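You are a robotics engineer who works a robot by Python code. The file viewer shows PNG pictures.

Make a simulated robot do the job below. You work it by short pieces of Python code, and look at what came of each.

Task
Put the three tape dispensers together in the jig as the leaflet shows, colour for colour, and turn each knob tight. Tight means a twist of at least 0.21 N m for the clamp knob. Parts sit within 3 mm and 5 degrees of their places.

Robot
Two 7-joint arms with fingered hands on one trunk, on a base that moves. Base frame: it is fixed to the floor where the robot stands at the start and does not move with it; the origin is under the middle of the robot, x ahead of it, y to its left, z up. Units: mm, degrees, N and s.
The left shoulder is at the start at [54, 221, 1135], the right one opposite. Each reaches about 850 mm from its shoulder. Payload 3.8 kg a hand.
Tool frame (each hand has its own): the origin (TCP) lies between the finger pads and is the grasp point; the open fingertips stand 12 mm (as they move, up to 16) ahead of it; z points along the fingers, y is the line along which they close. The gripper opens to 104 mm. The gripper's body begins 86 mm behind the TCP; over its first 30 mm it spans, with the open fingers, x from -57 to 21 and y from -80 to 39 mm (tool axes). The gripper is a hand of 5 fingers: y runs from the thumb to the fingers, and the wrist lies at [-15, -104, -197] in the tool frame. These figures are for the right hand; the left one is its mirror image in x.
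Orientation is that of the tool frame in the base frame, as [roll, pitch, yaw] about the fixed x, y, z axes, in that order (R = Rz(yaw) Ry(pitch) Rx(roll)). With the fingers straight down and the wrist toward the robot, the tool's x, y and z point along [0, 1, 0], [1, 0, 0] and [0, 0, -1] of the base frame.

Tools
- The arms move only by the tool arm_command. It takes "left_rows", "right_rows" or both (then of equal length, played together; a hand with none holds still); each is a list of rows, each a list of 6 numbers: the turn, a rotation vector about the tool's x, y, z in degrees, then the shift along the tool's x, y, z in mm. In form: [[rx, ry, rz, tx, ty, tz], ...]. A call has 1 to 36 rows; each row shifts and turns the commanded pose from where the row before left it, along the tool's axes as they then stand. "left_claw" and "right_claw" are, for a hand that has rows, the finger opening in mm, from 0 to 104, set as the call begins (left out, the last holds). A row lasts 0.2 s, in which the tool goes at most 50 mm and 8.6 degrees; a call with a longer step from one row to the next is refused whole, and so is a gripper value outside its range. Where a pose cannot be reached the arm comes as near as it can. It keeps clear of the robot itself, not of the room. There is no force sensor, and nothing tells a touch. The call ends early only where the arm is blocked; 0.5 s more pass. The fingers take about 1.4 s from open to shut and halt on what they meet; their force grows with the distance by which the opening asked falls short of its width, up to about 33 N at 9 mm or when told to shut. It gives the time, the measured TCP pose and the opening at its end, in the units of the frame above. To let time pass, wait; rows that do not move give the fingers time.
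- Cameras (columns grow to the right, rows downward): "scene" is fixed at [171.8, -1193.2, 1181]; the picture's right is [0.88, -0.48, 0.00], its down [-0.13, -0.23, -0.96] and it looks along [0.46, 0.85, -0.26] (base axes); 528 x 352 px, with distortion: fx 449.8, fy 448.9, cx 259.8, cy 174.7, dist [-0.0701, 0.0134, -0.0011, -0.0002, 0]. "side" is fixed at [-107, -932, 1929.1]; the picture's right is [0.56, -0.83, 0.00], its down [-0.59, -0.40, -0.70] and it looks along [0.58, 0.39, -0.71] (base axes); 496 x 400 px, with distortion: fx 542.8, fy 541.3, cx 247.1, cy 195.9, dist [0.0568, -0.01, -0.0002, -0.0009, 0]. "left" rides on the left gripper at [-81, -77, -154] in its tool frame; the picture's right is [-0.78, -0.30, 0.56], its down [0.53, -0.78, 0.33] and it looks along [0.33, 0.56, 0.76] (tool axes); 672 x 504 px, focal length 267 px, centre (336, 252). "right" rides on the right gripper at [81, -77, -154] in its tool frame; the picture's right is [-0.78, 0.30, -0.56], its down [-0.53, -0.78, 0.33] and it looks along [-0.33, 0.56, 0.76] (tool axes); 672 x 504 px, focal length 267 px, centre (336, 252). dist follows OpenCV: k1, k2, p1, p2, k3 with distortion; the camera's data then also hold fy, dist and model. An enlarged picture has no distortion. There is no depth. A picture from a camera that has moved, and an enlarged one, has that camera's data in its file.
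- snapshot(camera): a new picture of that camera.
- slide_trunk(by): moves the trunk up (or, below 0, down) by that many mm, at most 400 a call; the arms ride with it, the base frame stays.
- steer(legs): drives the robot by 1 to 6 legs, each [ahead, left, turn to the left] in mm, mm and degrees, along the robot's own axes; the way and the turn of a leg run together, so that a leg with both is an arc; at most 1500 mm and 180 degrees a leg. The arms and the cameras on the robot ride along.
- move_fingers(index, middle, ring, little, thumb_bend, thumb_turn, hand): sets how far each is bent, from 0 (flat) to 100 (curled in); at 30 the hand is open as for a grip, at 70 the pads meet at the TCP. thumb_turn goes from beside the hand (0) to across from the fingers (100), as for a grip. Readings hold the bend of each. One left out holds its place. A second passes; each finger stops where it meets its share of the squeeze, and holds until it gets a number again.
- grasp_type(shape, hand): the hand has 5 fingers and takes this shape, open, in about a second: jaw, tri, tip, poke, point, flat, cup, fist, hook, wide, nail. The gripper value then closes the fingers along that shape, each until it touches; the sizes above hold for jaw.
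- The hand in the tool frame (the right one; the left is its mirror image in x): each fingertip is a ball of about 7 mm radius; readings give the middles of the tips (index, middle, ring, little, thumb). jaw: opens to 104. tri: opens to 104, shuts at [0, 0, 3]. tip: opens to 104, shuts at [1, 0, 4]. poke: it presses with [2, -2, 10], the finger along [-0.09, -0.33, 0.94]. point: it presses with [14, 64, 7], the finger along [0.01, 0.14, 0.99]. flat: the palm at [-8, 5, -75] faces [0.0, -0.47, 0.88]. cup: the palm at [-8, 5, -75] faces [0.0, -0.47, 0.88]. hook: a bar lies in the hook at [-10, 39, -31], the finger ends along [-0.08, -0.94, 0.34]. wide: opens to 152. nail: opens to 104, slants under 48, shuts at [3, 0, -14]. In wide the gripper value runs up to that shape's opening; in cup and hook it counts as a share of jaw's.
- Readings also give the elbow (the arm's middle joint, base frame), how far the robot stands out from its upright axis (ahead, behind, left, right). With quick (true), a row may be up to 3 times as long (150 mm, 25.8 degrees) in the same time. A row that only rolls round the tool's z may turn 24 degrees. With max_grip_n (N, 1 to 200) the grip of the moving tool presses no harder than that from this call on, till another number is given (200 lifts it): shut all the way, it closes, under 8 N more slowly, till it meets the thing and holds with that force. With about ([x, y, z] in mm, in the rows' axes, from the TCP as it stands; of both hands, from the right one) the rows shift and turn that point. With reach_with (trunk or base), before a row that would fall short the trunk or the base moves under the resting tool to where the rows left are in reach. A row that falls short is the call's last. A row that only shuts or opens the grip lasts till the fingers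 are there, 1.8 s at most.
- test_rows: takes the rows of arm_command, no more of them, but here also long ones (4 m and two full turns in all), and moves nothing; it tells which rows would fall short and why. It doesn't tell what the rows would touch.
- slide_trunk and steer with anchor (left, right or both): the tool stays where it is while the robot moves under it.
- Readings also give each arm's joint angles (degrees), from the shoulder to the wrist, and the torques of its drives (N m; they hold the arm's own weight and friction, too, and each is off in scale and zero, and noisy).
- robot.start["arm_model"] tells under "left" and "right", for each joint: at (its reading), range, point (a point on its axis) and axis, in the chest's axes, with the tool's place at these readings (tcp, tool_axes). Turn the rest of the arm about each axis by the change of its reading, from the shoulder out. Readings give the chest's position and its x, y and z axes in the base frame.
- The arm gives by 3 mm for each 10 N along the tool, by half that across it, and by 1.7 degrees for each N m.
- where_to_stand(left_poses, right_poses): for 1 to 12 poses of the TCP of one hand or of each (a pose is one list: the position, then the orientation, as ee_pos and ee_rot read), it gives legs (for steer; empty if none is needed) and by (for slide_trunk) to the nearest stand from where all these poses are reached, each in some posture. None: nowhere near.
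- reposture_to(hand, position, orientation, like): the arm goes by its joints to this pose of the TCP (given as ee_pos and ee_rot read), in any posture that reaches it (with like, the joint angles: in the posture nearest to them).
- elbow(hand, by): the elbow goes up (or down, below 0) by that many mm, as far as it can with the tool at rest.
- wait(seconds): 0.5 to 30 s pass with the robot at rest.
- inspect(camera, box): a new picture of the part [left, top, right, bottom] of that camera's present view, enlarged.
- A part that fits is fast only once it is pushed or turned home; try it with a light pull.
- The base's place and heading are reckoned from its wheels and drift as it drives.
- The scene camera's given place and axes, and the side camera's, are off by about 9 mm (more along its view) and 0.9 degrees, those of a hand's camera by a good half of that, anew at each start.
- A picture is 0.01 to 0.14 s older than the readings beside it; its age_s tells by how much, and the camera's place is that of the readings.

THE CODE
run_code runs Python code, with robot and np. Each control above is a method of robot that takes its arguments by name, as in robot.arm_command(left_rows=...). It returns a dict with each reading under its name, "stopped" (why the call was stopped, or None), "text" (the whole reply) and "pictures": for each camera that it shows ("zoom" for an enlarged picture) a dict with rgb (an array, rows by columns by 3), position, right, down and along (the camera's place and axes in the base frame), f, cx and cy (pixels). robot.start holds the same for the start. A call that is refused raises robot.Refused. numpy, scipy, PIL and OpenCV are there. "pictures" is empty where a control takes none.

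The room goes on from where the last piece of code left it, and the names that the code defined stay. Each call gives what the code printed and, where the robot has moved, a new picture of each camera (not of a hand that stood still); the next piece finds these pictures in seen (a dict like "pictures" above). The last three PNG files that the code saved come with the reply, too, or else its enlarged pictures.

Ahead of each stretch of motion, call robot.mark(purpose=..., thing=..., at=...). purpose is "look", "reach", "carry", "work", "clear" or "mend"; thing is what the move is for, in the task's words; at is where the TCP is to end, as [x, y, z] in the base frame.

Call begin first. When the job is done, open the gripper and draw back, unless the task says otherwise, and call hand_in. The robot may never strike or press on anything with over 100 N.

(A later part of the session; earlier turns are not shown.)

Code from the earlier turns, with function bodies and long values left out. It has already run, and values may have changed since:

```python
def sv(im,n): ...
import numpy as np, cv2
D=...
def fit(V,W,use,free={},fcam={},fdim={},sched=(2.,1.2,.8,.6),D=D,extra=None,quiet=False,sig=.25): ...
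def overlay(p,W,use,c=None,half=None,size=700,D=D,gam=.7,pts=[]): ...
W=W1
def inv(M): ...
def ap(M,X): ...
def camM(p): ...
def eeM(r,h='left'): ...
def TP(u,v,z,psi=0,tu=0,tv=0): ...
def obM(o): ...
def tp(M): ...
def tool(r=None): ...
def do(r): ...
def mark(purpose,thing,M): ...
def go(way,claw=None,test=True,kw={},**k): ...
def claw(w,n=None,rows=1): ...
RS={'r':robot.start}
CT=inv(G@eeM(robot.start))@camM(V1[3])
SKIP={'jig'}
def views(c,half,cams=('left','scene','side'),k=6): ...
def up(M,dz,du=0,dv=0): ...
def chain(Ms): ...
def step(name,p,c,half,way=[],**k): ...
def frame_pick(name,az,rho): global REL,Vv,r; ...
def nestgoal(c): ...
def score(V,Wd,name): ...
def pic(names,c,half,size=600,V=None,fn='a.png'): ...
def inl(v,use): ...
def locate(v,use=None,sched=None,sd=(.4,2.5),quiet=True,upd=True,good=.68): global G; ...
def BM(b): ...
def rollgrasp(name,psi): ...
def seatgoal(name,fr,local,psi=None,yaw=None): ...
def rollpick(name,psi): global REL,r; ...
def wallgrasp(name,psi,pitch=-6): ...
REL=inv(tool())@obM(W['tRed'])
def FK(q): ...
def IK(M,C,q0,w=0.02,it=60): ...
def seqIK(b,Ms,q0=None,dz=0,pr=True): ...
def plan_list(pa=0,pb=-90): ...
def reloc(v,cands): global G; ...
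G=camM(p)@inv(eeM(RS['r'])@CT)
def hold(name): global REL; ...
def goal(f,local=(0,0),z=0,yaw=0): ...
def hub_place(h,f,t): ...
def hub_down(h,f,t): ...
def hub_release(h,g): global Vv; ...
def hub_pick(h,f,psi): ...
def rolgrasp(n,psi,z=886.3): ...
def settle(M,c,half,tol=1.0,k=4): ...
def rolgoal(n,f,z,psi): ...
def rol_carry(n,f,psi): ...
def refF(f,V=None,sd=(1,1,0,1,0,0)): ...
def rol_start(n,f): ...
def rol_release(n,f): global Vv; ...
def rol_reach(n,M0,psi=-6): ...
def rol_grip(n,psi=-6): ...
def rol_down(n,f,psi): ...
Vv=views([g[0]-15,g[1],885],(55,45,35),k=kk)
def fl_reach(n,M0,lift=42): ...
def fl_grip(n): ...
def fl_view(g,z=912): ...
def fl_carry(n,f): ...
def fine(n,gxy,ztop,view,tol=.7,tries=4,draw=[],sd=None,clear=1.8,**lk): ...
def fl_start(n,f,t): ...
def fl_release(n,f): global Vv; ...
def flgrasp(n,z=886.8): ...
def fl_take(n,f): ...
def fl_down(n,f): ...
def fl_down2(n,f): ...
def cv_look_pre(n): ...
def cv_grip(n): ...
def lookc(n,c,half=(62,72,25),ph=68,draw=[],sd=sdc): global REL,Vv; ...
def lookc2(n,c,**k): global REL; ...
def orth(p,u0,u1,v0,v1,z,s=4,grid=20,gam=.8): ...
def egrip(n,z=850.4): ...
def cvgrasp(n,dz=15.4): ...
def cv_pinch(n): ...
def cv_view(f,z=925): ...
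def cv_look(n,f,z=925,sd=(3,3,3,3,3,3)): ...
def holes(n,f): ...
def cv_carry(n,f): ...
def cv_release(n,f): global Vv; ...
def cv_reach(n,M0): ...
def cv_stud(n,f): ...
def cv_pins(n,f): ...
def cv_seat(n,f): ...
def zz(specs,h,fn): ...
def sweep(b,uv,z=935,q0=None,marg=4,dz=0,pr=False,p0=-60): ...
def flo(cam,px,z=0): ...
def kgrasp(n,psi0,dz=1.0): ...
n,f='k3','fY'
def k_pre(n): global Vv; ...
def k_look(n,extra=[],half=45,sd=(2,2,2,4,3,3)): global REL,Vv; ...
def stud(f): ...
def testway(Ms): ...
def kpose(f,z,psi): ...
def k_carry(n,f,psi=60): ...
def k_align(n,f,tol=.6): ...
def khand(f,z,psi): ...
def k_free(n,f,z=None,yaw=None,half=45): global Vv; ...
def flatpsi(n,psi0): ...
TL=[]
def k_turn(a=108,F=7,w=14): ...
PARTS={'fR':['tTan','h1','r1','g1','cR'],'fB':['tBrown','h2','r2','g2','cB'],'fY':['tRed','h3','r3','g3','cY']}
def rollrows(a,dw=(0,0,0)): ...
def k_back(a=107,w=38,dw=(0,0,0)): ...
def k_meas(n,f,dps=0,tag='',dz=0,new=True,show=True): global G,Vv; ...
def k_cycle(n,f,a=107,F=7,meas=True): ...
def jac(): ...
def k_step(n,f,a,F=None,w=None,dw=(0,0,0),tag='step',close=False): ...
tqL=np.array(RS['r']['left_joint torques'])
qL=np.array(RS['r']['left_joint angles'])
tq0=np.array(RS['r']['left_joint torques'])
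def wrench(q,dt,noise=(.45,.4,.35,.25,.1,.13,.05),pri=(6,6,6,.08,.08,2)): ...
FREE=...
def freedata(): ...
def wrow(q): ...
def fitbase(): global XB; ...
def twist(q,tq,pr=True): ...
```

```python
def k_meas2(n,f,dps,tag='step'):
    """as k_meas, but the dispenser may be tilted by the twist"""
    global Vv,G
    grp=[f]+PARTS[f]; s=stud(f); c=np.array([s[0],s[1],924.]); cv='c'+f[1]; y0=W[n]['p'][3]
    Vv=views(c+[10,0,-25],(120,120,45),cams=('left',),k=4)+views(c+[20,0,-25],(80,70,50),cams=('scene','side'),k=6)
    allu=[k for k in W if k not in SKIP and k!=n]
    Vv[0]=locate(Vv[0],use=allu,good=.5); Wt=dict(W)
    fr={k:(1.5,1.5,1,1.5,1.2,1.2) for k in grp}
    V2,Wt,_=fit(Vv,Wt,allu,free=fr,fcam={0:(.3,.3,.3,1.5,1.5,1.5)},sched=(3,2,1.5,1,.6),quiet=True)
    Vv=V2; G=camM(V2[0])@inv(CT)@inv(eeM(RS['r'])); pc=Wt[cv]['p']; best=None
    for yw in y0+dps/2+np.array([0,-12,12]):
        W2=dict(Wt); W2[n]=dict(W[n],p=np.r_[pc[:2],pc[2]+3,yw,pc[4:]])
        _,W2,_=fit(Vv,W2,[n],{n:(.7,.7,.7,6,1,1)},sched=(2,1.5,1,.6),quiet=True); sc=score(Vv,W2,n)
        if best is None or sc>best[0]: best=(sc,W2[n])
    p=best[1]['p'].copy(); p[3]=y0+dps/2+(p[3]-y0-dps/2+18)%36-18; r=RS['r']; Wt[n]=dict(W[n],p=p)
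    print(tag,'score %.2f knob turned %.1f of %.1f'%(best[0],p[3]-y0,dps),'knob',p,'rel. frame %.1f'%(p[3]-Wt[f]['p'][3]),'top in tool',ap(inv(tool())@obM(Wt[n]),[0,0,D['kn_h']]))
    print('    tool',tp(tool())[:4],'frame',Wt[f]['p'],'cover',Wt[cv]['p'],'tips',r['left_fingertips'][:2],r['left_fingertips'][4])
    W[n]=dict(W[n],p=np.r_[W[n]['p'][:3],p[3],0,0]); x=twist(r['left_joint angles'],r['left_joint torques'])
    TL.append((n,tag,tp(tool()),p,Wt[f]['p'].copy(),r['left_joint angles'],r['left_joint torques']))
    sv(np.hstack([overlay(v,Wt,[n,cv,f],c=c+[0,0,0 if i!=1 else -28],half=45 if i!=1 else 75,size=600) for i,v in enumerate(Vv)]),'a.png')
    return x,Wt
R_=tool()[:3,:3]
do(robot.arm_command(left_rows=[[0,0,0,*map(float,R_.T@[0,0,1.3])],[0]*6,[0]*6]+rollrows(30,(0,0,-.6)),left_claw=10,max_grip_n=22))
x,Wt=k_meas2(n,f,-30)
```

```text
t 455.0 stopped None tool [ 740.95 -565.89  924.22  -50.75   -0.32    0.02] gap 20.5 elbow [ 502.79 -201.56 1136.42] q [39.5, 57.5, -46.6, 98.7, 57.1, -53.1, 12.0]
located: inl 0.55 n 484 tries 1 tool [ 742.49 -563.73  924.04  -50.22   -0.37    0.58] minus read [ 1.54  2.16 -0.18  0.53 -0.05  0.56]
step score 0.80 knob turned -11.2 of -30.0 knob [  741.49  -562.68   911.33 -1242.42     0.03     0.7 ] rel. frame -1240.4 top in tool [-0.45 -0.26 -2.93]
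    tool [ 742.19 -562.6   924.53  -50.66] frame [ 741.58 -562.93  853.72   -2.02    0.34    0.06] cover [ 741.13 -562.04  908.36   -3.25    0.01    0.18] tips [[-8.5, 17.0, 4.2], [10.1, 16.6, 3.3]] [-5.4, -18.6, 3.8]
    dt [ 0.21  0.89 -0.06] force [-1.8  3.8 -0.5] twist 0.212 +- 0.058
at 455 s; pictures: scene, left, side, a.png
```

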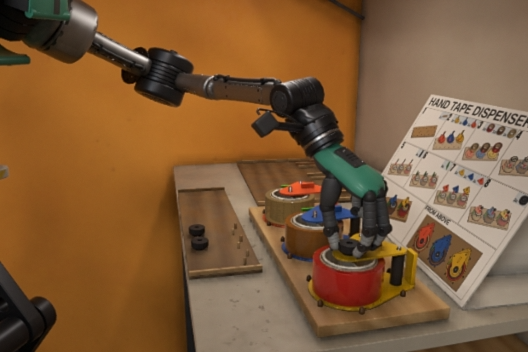

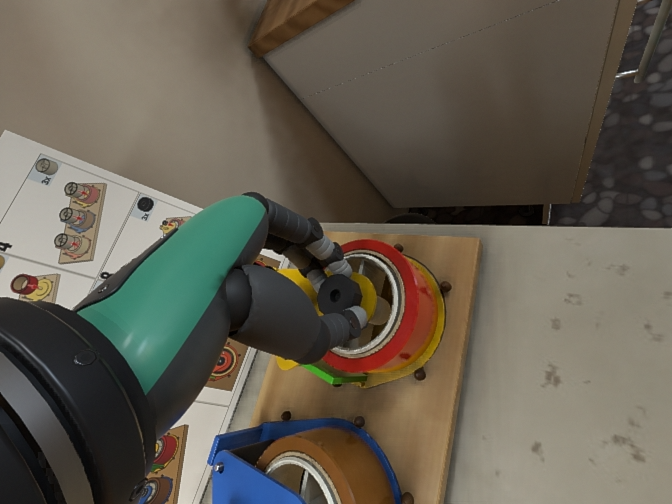

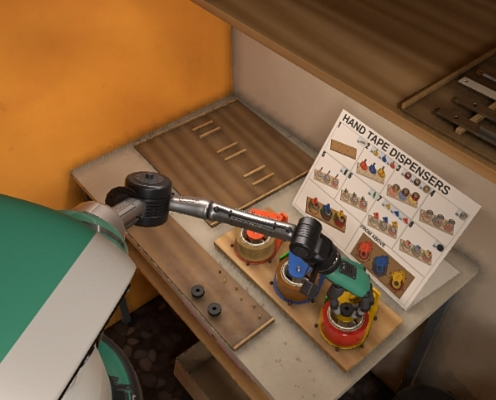

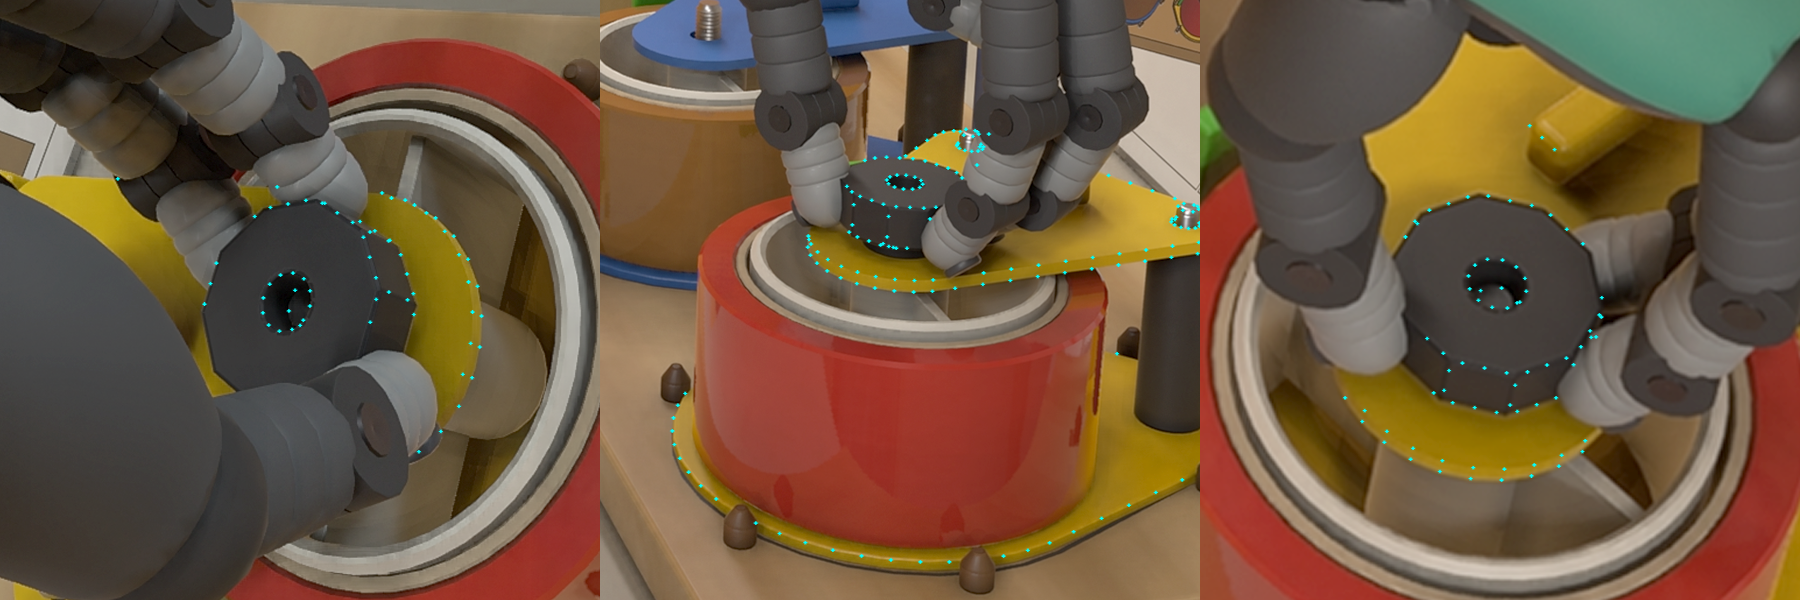

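```python
do(robot.arm_command(left_rows=rollrows(16,(-.3,.3,.6)))); x,Wt=k_meas2(n,f,-16)
```

```text
t 455.7 stopped None tool [ 741.11 -562.08  925.23  -66.76   -0.     -0.13] gap 19.7 elbow [ 508.63 -201.58 1141.92] q [41.7, 56.9, -46.8, 93.2, 73.0, -52.6, -13.7]
located: inl 0.66 n 462 tries 1 tool [ 741.26 -563.29  926.19  -66.51   -0.05   -0.33] minus read [ 0.14 -1.21  0.96  0.25 -0.05 -0.2 ]
step score 0.76 knob turned -15.2 of -16.0 knob [  741.8   -562.85   911.56 -1257.58     0.48     0.58] rel. frame -1255.3 top in tool [ 0.41  0.1  -2.15]
    tool [ 741.55 -563.06  925.54  -66.58] frame [ 741.94 -562.53  853.73   -2.3     0.59    0.07] cover [ 741.32 -562.29  908.7    -3.37    0.31    0.31] tips [[-8.5, 17.0, 4.2], [10.1, 16.6, 3.3]] [-4.4, -18.8, 2.7]
    dt [ 0.37  0.71 -0.18] force [-1.1  3.9 -0.5] twist 0.334 +- 0.059
at 456 s; pictures: scene, left, side, a.png
```

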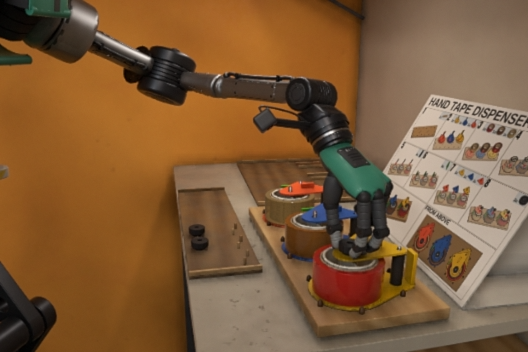

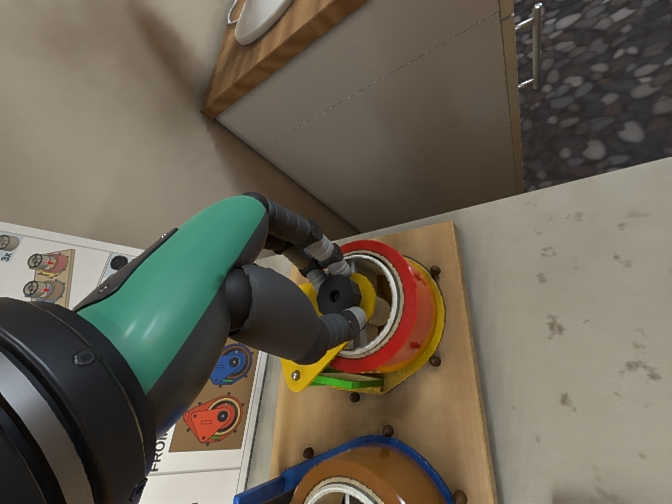

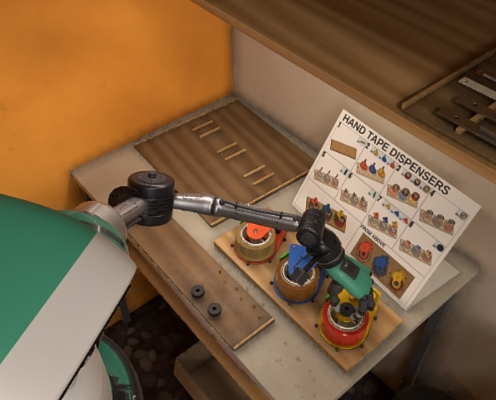

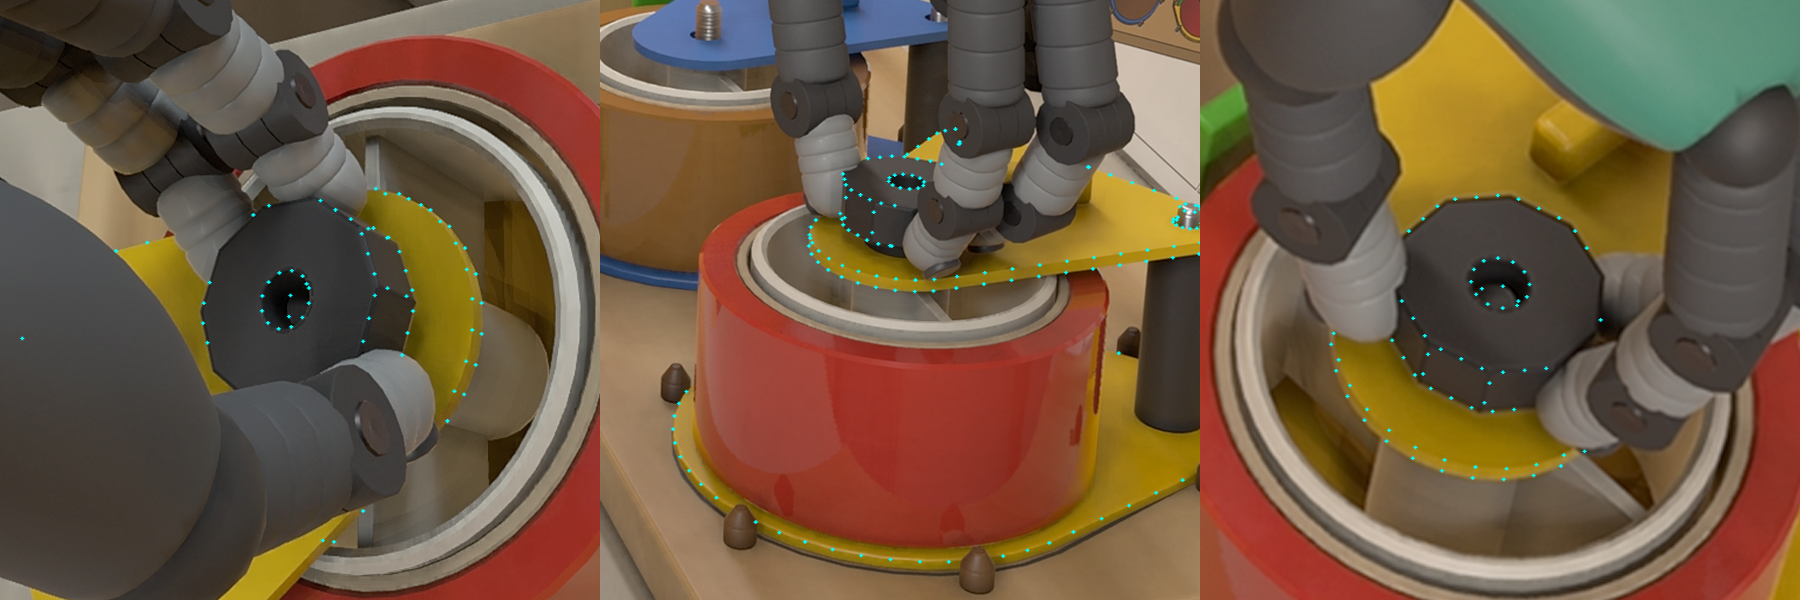

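```python
do(robot.arm_command(left_rows=rollrows(15,(-.5,.3,-.3)))); x,Wt=k_meas2(n,f,-15)
```

```text
t 456.3 stopped None tool [ 741.47 -563.5   925.44  -81.28   -0.33    0.03] gap 19.7 elbow [ 510.93 -218.04 1136.05] q [43.9, 54.2, -46.0, 86.2, 85.3, -58.2, -36.7]
located: inl 0.63 n 459 tries 1 tool [ 740.93 -563.56  925.63  -80.42    0.33   -0.04] minus read [-0.54 -0.06  0.19  0.86  0.66 -0.07]
step score 0.71 knob turned -13.7 of -15.0 knob [  741.74  -562.55   911.4  -1271.3      0.46     0.75] rel. frame -1268.9 top in tool [ 0.73 -0.02 -2.71]
    tool [ 741.24 -562.82  924.82  -80.45] frame [ 742.05 -562.37  853.5    -2.39    0.4     0.01] cover [ 741.3  -562.12  908.55   -3.46    0.07    0.24] tips [[-7.9, 16.7, 3.9], [10.1, 16.6, 3.3]] [-4.1, -19.6, 3.3]
    dt [ 0.13  0.47 -0.31] force [ 1.   2.8 -0.3] twist 0.385 +- 0.058
at 456 s; pictures: scene, left, side, a.png
```

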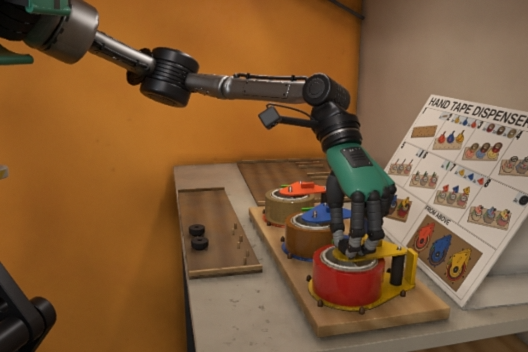

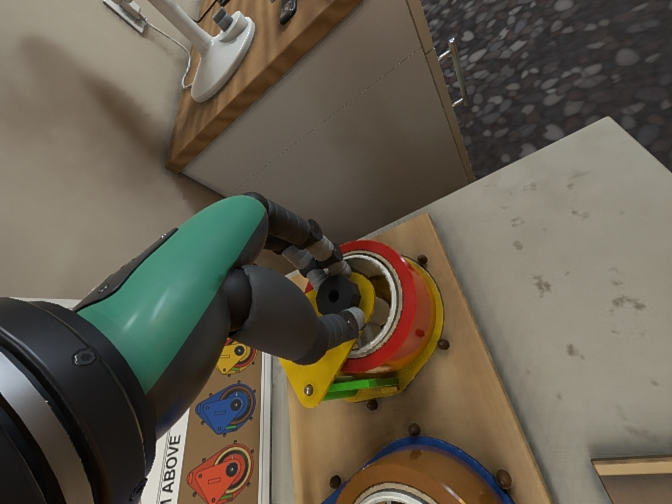

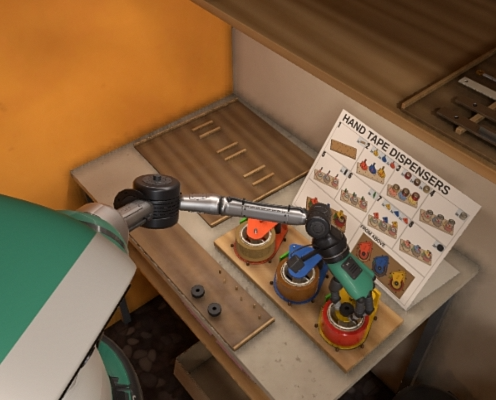

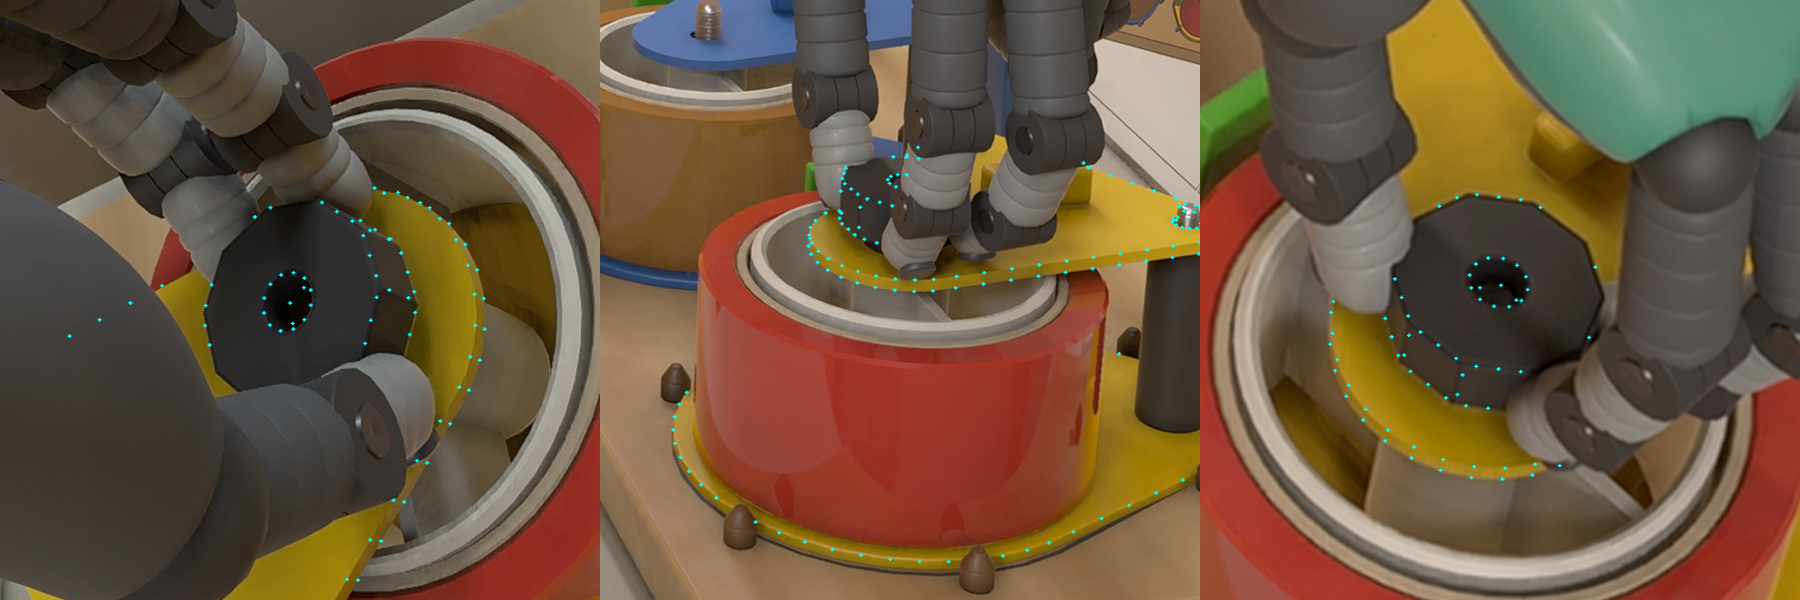

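```python
YT=dict(rel=-1268.9)
M=tool(); mark('clear','clamp knob',up(M,30))
do(robot.arm_command(left_rows=[[0]*6,[0,0,0,0,0,-3],[0,0,0,0,0,-6],[0,0,0,0,0,-9]],left_claw=36))
for k in ['fY']+PARTS['fY']: W[k]=dict(W[k],p=np.r_[Wt[k]['p'][:2],W[k]['p'][2],Wt[k]['p'][3],0,0])
k_meas(n,f,0,'free'); print('knob rel. frame',W[n]['p'][3]-W[f]['p'][3]); twist(RS['r']['left_joint angles'],RS['r']['left_joint torques'])
```

```text
t 458.4 stopped None tool [ 739.81 -562.39  941.62  -80.85   -0.01   -0.21] gap 36.6 elbow [ 508.88 -219.06 1141.92] q [45.0, 54.8, -45.3, 87.5, 85.4, -60.0, -35.6]
located: inl 0.82 n 504 tries 1 tool [ 740.87 -563.6   942.28  -81.8     0.03    0.1 ] minus read [ 1.06 -1.21  0.66 -0.95  0.03  0.31]
free score 0.75 lag -1.7 knob [  741.79  -562.48   911.17 -1273.03    -0.09     0.61] above cover -0.17 top in tool [ 1.59 -0.8  15.18]
    tool [ 740.49 -563.45  942.48  -81.87] frame [ 742.1  -562.4   853.25   -2.3     0.02   -0.02] cover [908.32  -3.49  -0.1    0.12] tq [12.65, 4.82, 8.36, 2.44, 0.36, 0.41, -0.16]
knob rel. frame -1270.7299291086133
    dt [-0.04 -0.1  -0.06] force [-0.  -0.4  0.1] twist 0.066 +- 0.058
at 458 s; pictures: scene, left, side, a.png
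```

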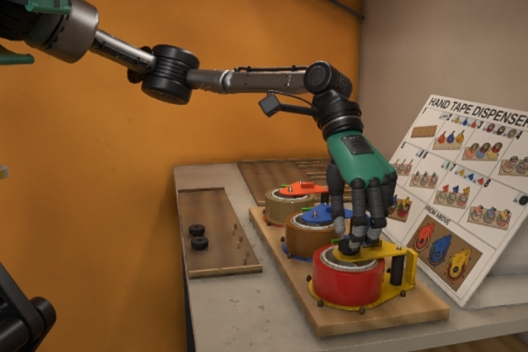

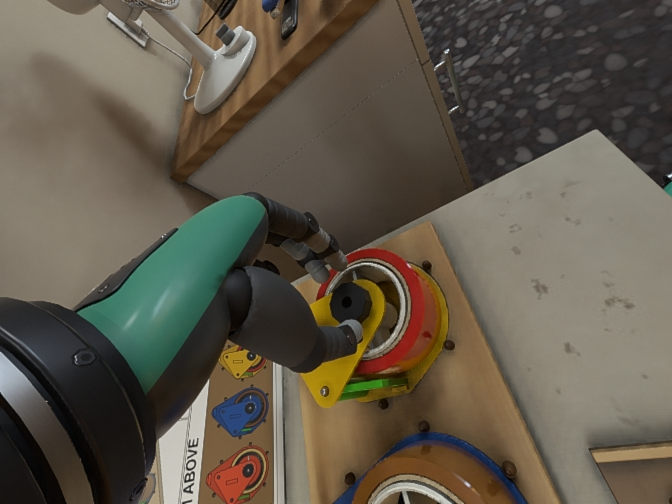

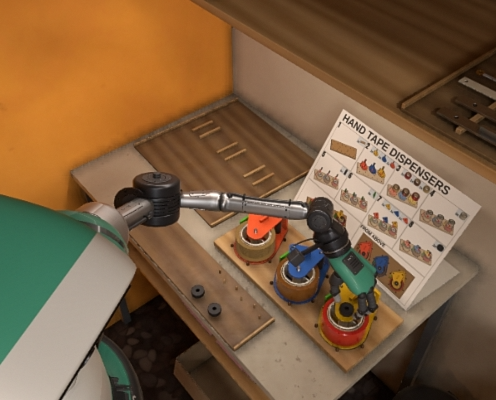

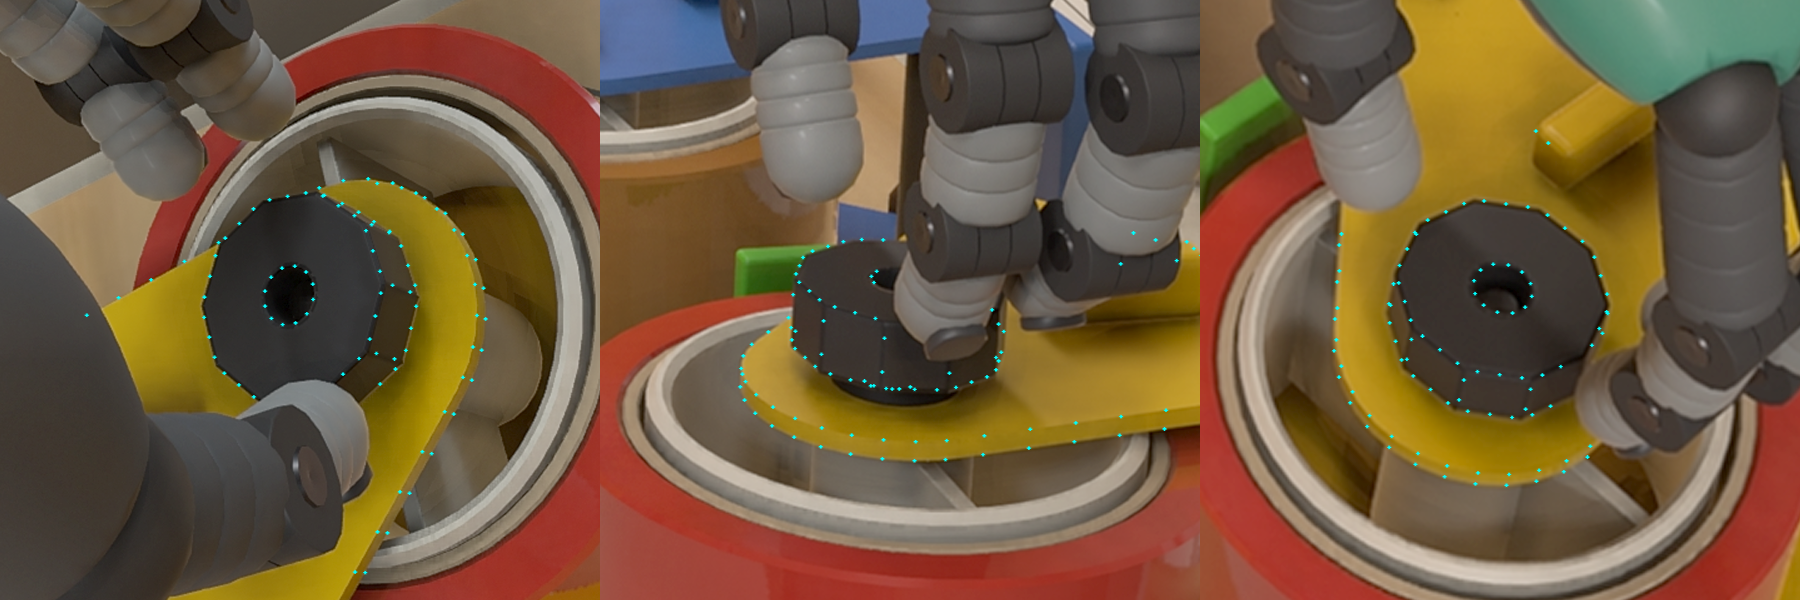

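```python
fitbase()
n,f='k2','fB'
def k_reach(n,psi):
    M=tool(); Mg=kgrasp(n,psi,dz=.2); mark('reach','clamp knob',Mg); a=tp(M); b=tp(Mg)
    way=[up(M,18),TP(a[0]+.7*(b[0]-a[0]),a[1]+.7*(b[1]-a[1]),958,a[3]+.7*(b[3]-a[3])),up(Mg,45,2,-1),up(Mg,17)]
    res=chain(way+[Mg]); print(res); assert res.startswith('every')
    go(way,claw=36,vmax=48,wmax=8,acc=15,blend=20); k_pre(n); print('off',kgrasp(n,psi,dz=.2)[:3,3]-tool()[:3,3])
k_reach(n,-55)
```

```text
base [-0.75  0.02  0.04 -0.13 -0.09] n 19 sd [0.06 0.06 0.04]
every row is in reach
t 461.1 stopped None tool [ 551.59 -342.78  875.44  -55.17    0.27    0.16] gap 36.6 elbow [ 368.98  -70.32 1315.45] q [50.2, 111.0, -98.8, 131.7, 44.5, -8.8, 23.3]
located: inl 0.66 n 810 tries 9 tool [ 550.42 -341.12  874.14  -55.24   -0.03    0.13] minus read [-1.17  1.67 -1.3  -0.07 -0.29 -0.03]
 view 0 left n 59 inl 0.90 med 0.15
 view 1 scene n 63 inl 0.73 med 0.11
 view 2 side n 70 inl 0.77 med 0.20
  k2 [ 550.23 -341.45  838.09   -0.46    0.      0.  ] sd [0.07 0.08 0.77]
off [ -0.48   0.08 -19.72]
at 461 s; pictures: scene, left, side, a.png
```

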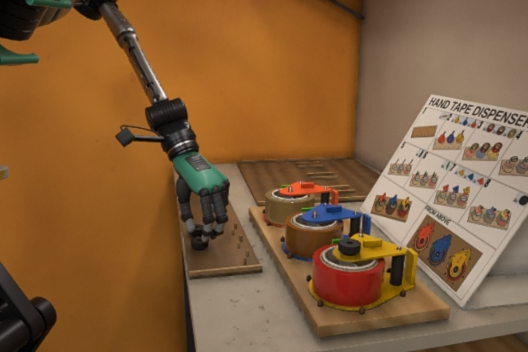

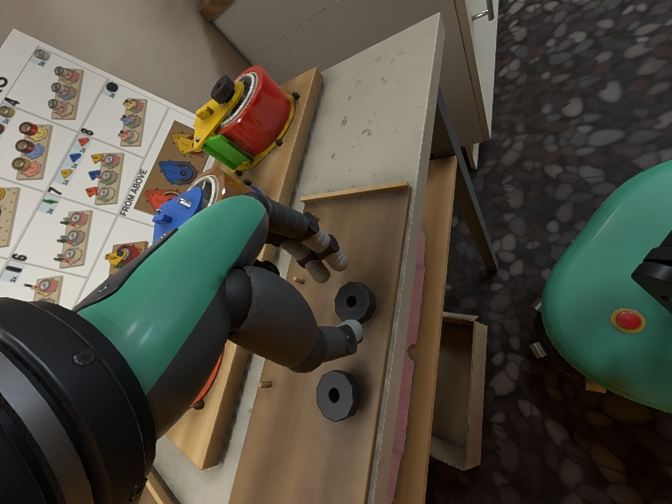

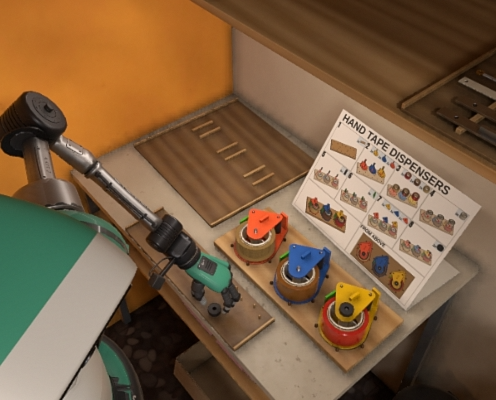

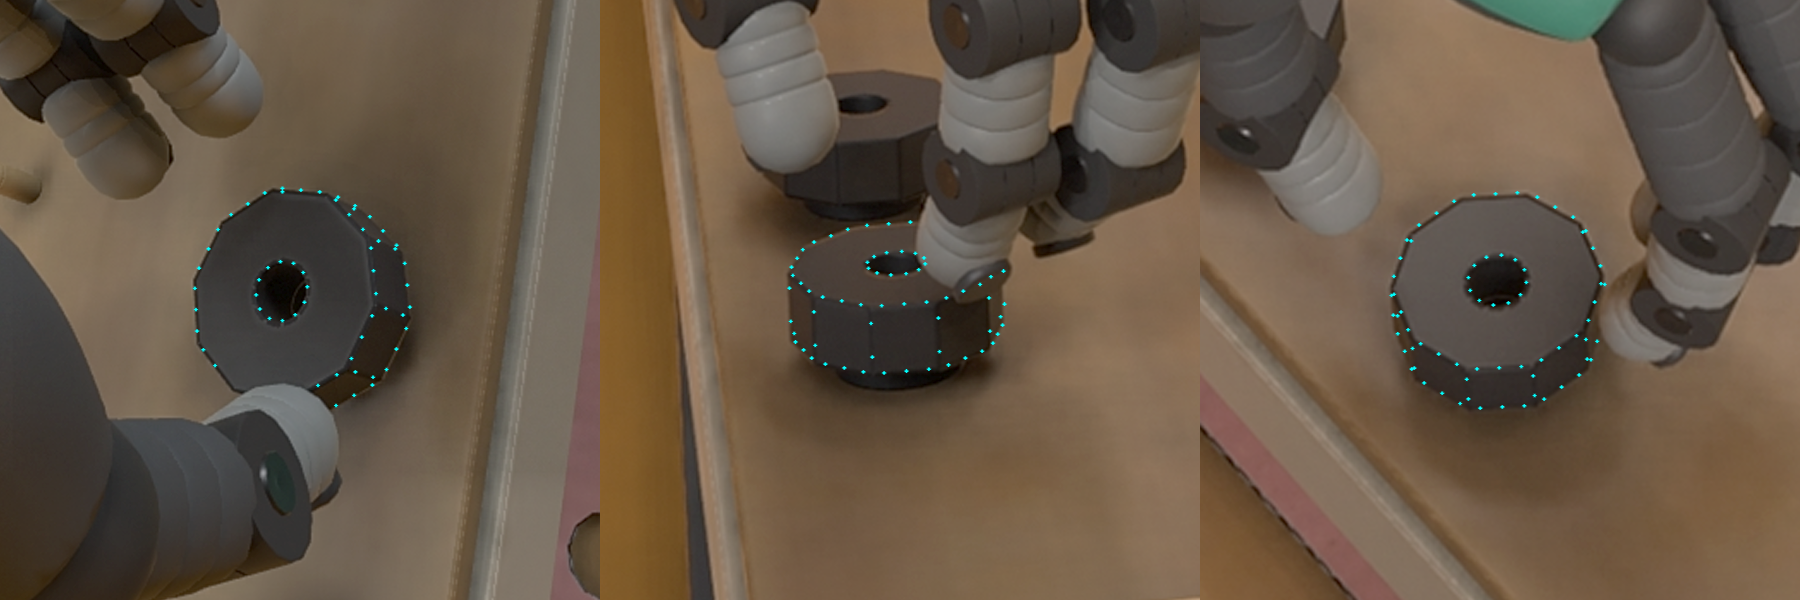

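```python
def k_pick(n,psi):
    Mg=kgrasp(n,psi,dz=-.2)
    go([up(Mg,5),Mg],vmax=7,acc=3.5,blend=2)
    claw(14,7,rows=3); hold(n); s=k_look(n); kt=ap(REL,[0,0,D['kn_h']])
    return s>.55 and kt[2]<1.3 and np.hypot(*W[n]['p'][4:])<3.5
ok=k_pick(n,-55); print(ok)
if ok: k_carry(n,f,-19)
```

```text
t 462.5 stopped None tool [ 549.63 -338.47  852.93  -54.14   -0.11    0.08] gap 36.6 elbow [ 371.22  -64.03 1290.84] q [60.3, 108.1, -110.3, 128.8, 35.9, -9.7, 29.4]
t 464.0 stopped None tool [ 549.51 -338.4   852.63  -54.14   -0.11    0.08] gap 26.7 elbow [ 371.22  -64.03 1290.84] q [60.5, 108.1, -110.5, 128.8, 35.7, -9.7, 29.5]
located: inl 0.72 n 468 tries 1 tool [ 550.29 -340.33  851.61  -54.24    0.07    0.08] minus read [ 0.79 -1.93 -1.02 -0.1   0.18  0.  ]
 view 0 left n 56 inl 0.88 med 0.20
 view 1 scene n 40 inl 0.95 med 0.07
 view 2 side n 53 inl 0.81 med 0.14
  k2 [ 550.48 -342.28  838.03   -1.03    0.3     0.91] sd [0.21 0.19 0.14 0.83 0.6  0.77]
moved in hand [ 0.11  0.91 -0.46 -0.54  1.05  0.98]
score 0.66 knob top in tool [-0.83  1.91 -2.56] tips [[-7.6, 19.6, 4.4], [8.7, 19.4, 2.6]] [1.1, -19.7, 2.7]
True
every row is in reach
t 466.5 stopped None tool [ 742.03 -412.29  939.26  -19.04   -0.07   -0.93] gap 25.6 elbow [ 463.52 -112.   1245.59] q [61.9, 86.6, -80.8, 114.5, 45.4, -46.2, 58.5]
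located: inl 0.80 n 1067 tries 1 tool [ 741.68 -410.74  940.55  -18.74   -0.19   -0.93] minus read [-0.36  1.55  1.3   0.3  -0.12 -0.  ]
 view 0 left n 80 inl 0.88 med 0.09
 view 1 scene n 85 inl 0.87 med 0.10
 view 2 side n 117 inl 0.74 med 0.15
  k2 [ 743.2  -411.96  926.79   35.54    0.61   -1.29] sd [0.18 0.15 0.11 0.81 0.49 0.56]
moved in hand [ 0.22 -1.58  1.07  0.17  0.26 -0.21]
score 0.79 knob top in tool [-0.94  1.59 -2.34] tips [[-8.7, 20.4, 4.2], [8.7, 19.4, 2.6]] [1.1, -19.7, 2.7]
knob minus stud [1.11 2.3  4.92] tilt [ 0.61 -1.29]
at 466 s; pictures: scene, left, side, a.png
```

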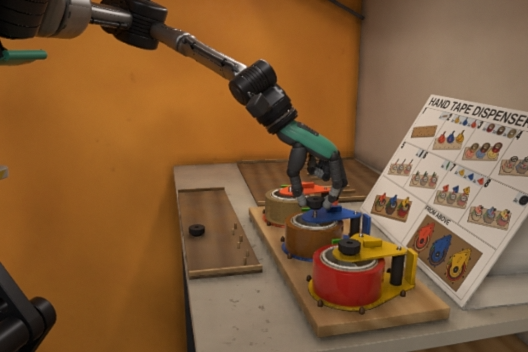

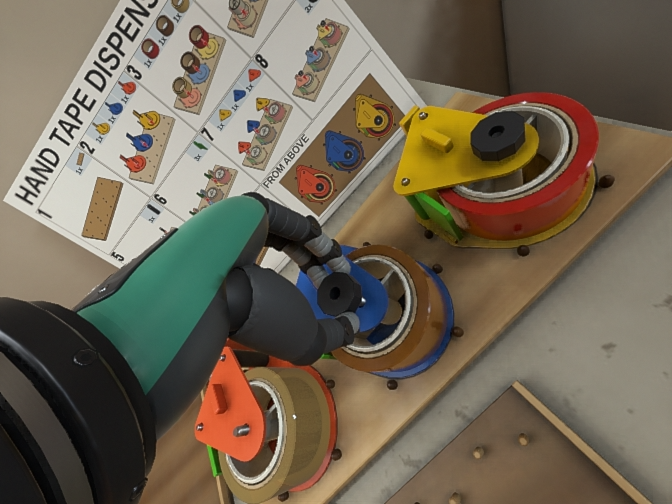

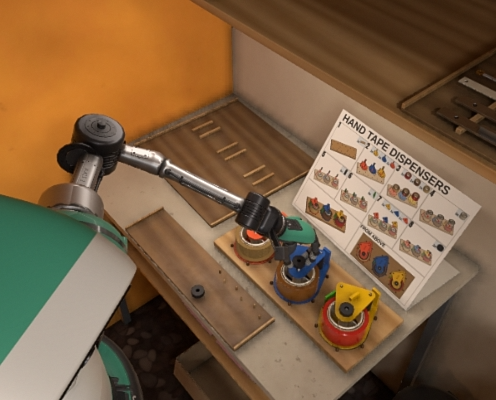

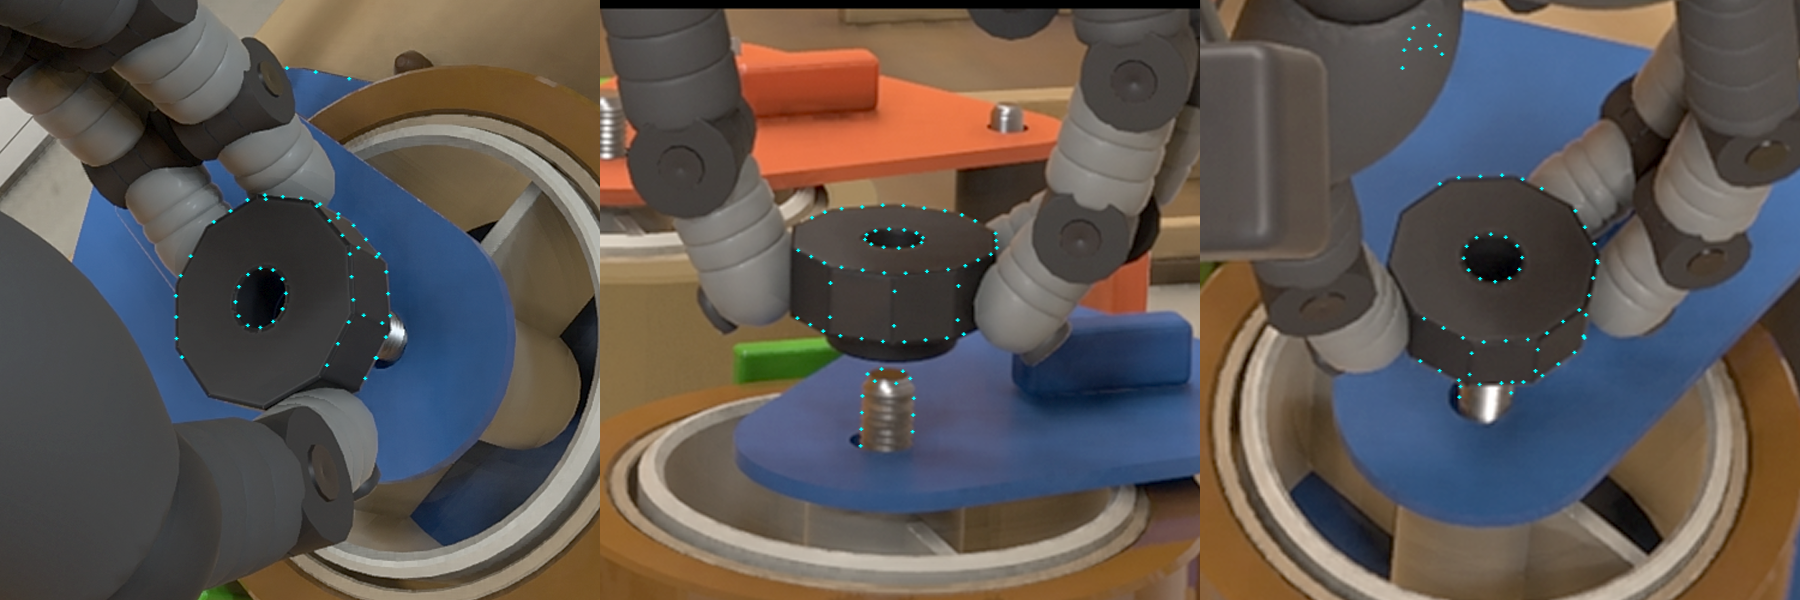

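```python
def k_align(n,f,tol=.85):
    for i in range(5):
        refF(f); e=W[n]['p'][:3]-stud(f); m=np.hypot(*e[:2]); print('knob minus stud',e,'tilt',W[n]['p'][4:])
        if m<tol and e[2]<4.5: return e
        if i==4: break
        dz=min(0,1.8-e[2])*(.7 if i==0 else 1); d=np.r_[-e[:2]*(.85 if m>1.5 else 1),dz]; M=tool()
        if i==0:
            a=tp(M); kb=W[n]['p'][:3]+d; M1=TP(0,0,0,a[3]); M1[:3,3]=kb-M1[:3,:3]@REL[:3,3]
        else: M1=up(M,d[2],d[0],d[1])
        go([M1],vmax=4,acc=3); assert k_look(n,extra=[f])>.5
    raise Exception('not aligned')
def k_on(n,f):
    e=k_align(n,f)
    go([up(tool(),914.6-W[n]['p'][2],*(-e[:2]*.6))],vmax=3.5,acc=2); s=k_look(n,extra=[f]); refF(f)
    print('knob minus stud',W[n]['p'][:3]-stud(f),'tilt',W[n]['p'][4:]); twist(RS['r']['left_joint angles'],RS['r']['left_joint torques'])
k_on(n,f)
```

```text
view 0 left n 32 inl 0.81 med 0.16
 view 1 scene n 32 inl 0.81 med 0.19
 view 2 side n 67 inl 0.64 med 0.17
  fB [ 742.11 -414.67  853.21    1.01    0.      0.  ] sd [0.1  0.13 0.12]
knob minus stud [1.09 2.71 4.92] tilt [ 0.61 -1.29]
t 467.2 stopped None tool [ 740.39 -412.78  938.35  -18.54    0.13    0.01] gap 24.5 elbow [ 461.15 -112.32 1244.34] q [62.1, 86.0, -80.7, 114.1, 46.6, -47.0, 57.8]
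located: inl 0.80 n 1064 tries 1 tool [ 740.83 -413.19  939.06  -18.76    0.01   -0.23] minus read [ 0.44 -0.42  0.7  -0.21 -0.12 -0.24]
 view 0 left n 88 inl 0.88 med 0.13
 view 1 scene n 86 inl 0.87 med 0.12
 view 2 side n 114 inl 0.74 med 0.15
  k2 [ 741.99 -414.75  925.01   35.91   -0.83    0.3 ] sd [0.18 0.15 0.11 0.75 0.47 0.56]
moved in hand [-0.81  1.68  0.39 -0.38 -0.2  -0.26]
score 0.77 knob top in tool [-0.85  1.62 -2.07] tips [[-8.7, 20.4, 4.2], [9.4, 18.8, 4.7]] [1.1, -19.7, 2.7]
 view 0 left n 32 inl 0.78 med 0.19
 view 1 scene n 32 inl 0.72 med 0.25
 view 2 side n 64 inl 0.66 med 0.17
  fB [ 742.13 -414.72  853.21    1.11    0.      0.  ] sd [0.1  0.13 0.12]
knob minus stud [-0.14 -0.03  3.14] tilt [-0.83  0.3 ]
t 468.5 stopped None tool [ 741.94 -413.75  928.36  -18.96   -0.02   -0.33] gap 26.3 elbow [ 463.85 -115.14 1239.32] q [61.1, 85.1, -81.2, 113.2, 45.1, -46.0, 58.9]
located: inl 0.77 n 963 tries 1 tool [ 740.98 -413.61  928.4   -18.8     0.07   -0.1 ] minus read [-0.97  0.14  0.04  0.16  0.09  0.23]
 view 0 left n 86 inl 0.88 med 0.12
 view 1 scene n 82 inl 0.85 med 0.09
 view 2 side n 115 inl 0.77 med 0.16
  k2 [ 742.16 -414.81  914.73   36.56   -0.66    0.22] sd [0.17 0.15 0.11 0.75 0.48 0.53]
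moved in hand [-0.03 -0.24  0.69  0.24  0.25  0.39]
score 0.77 knob top in tool [-0.55  1.51 -2.46] tips [[-8.7, 20.4, 4.2], [9.4, 18.8, 4.7]] [1.1, -19.7, 2.7]
 view 0 left n 30 inl 0.83 med 0.17
 view 1 scene n 24 inl 0.58 med 0.20
 view 2 side n 61 inl 0.70 med 0.20
  fB [ 742.09 -414.92  853.21    1.06    0.      0.  ] sd [0.1  0.12 0.12]
knob minus stud [ 0.07  0.11 -7.14] tilt [-0.66  0.22]
    dt [0.02 0.55 0.13] force [-2.1  1.7 -0.3] twist -0.038 +- 0.055
at 468 s; pictures: scene, left, side, a.png
```

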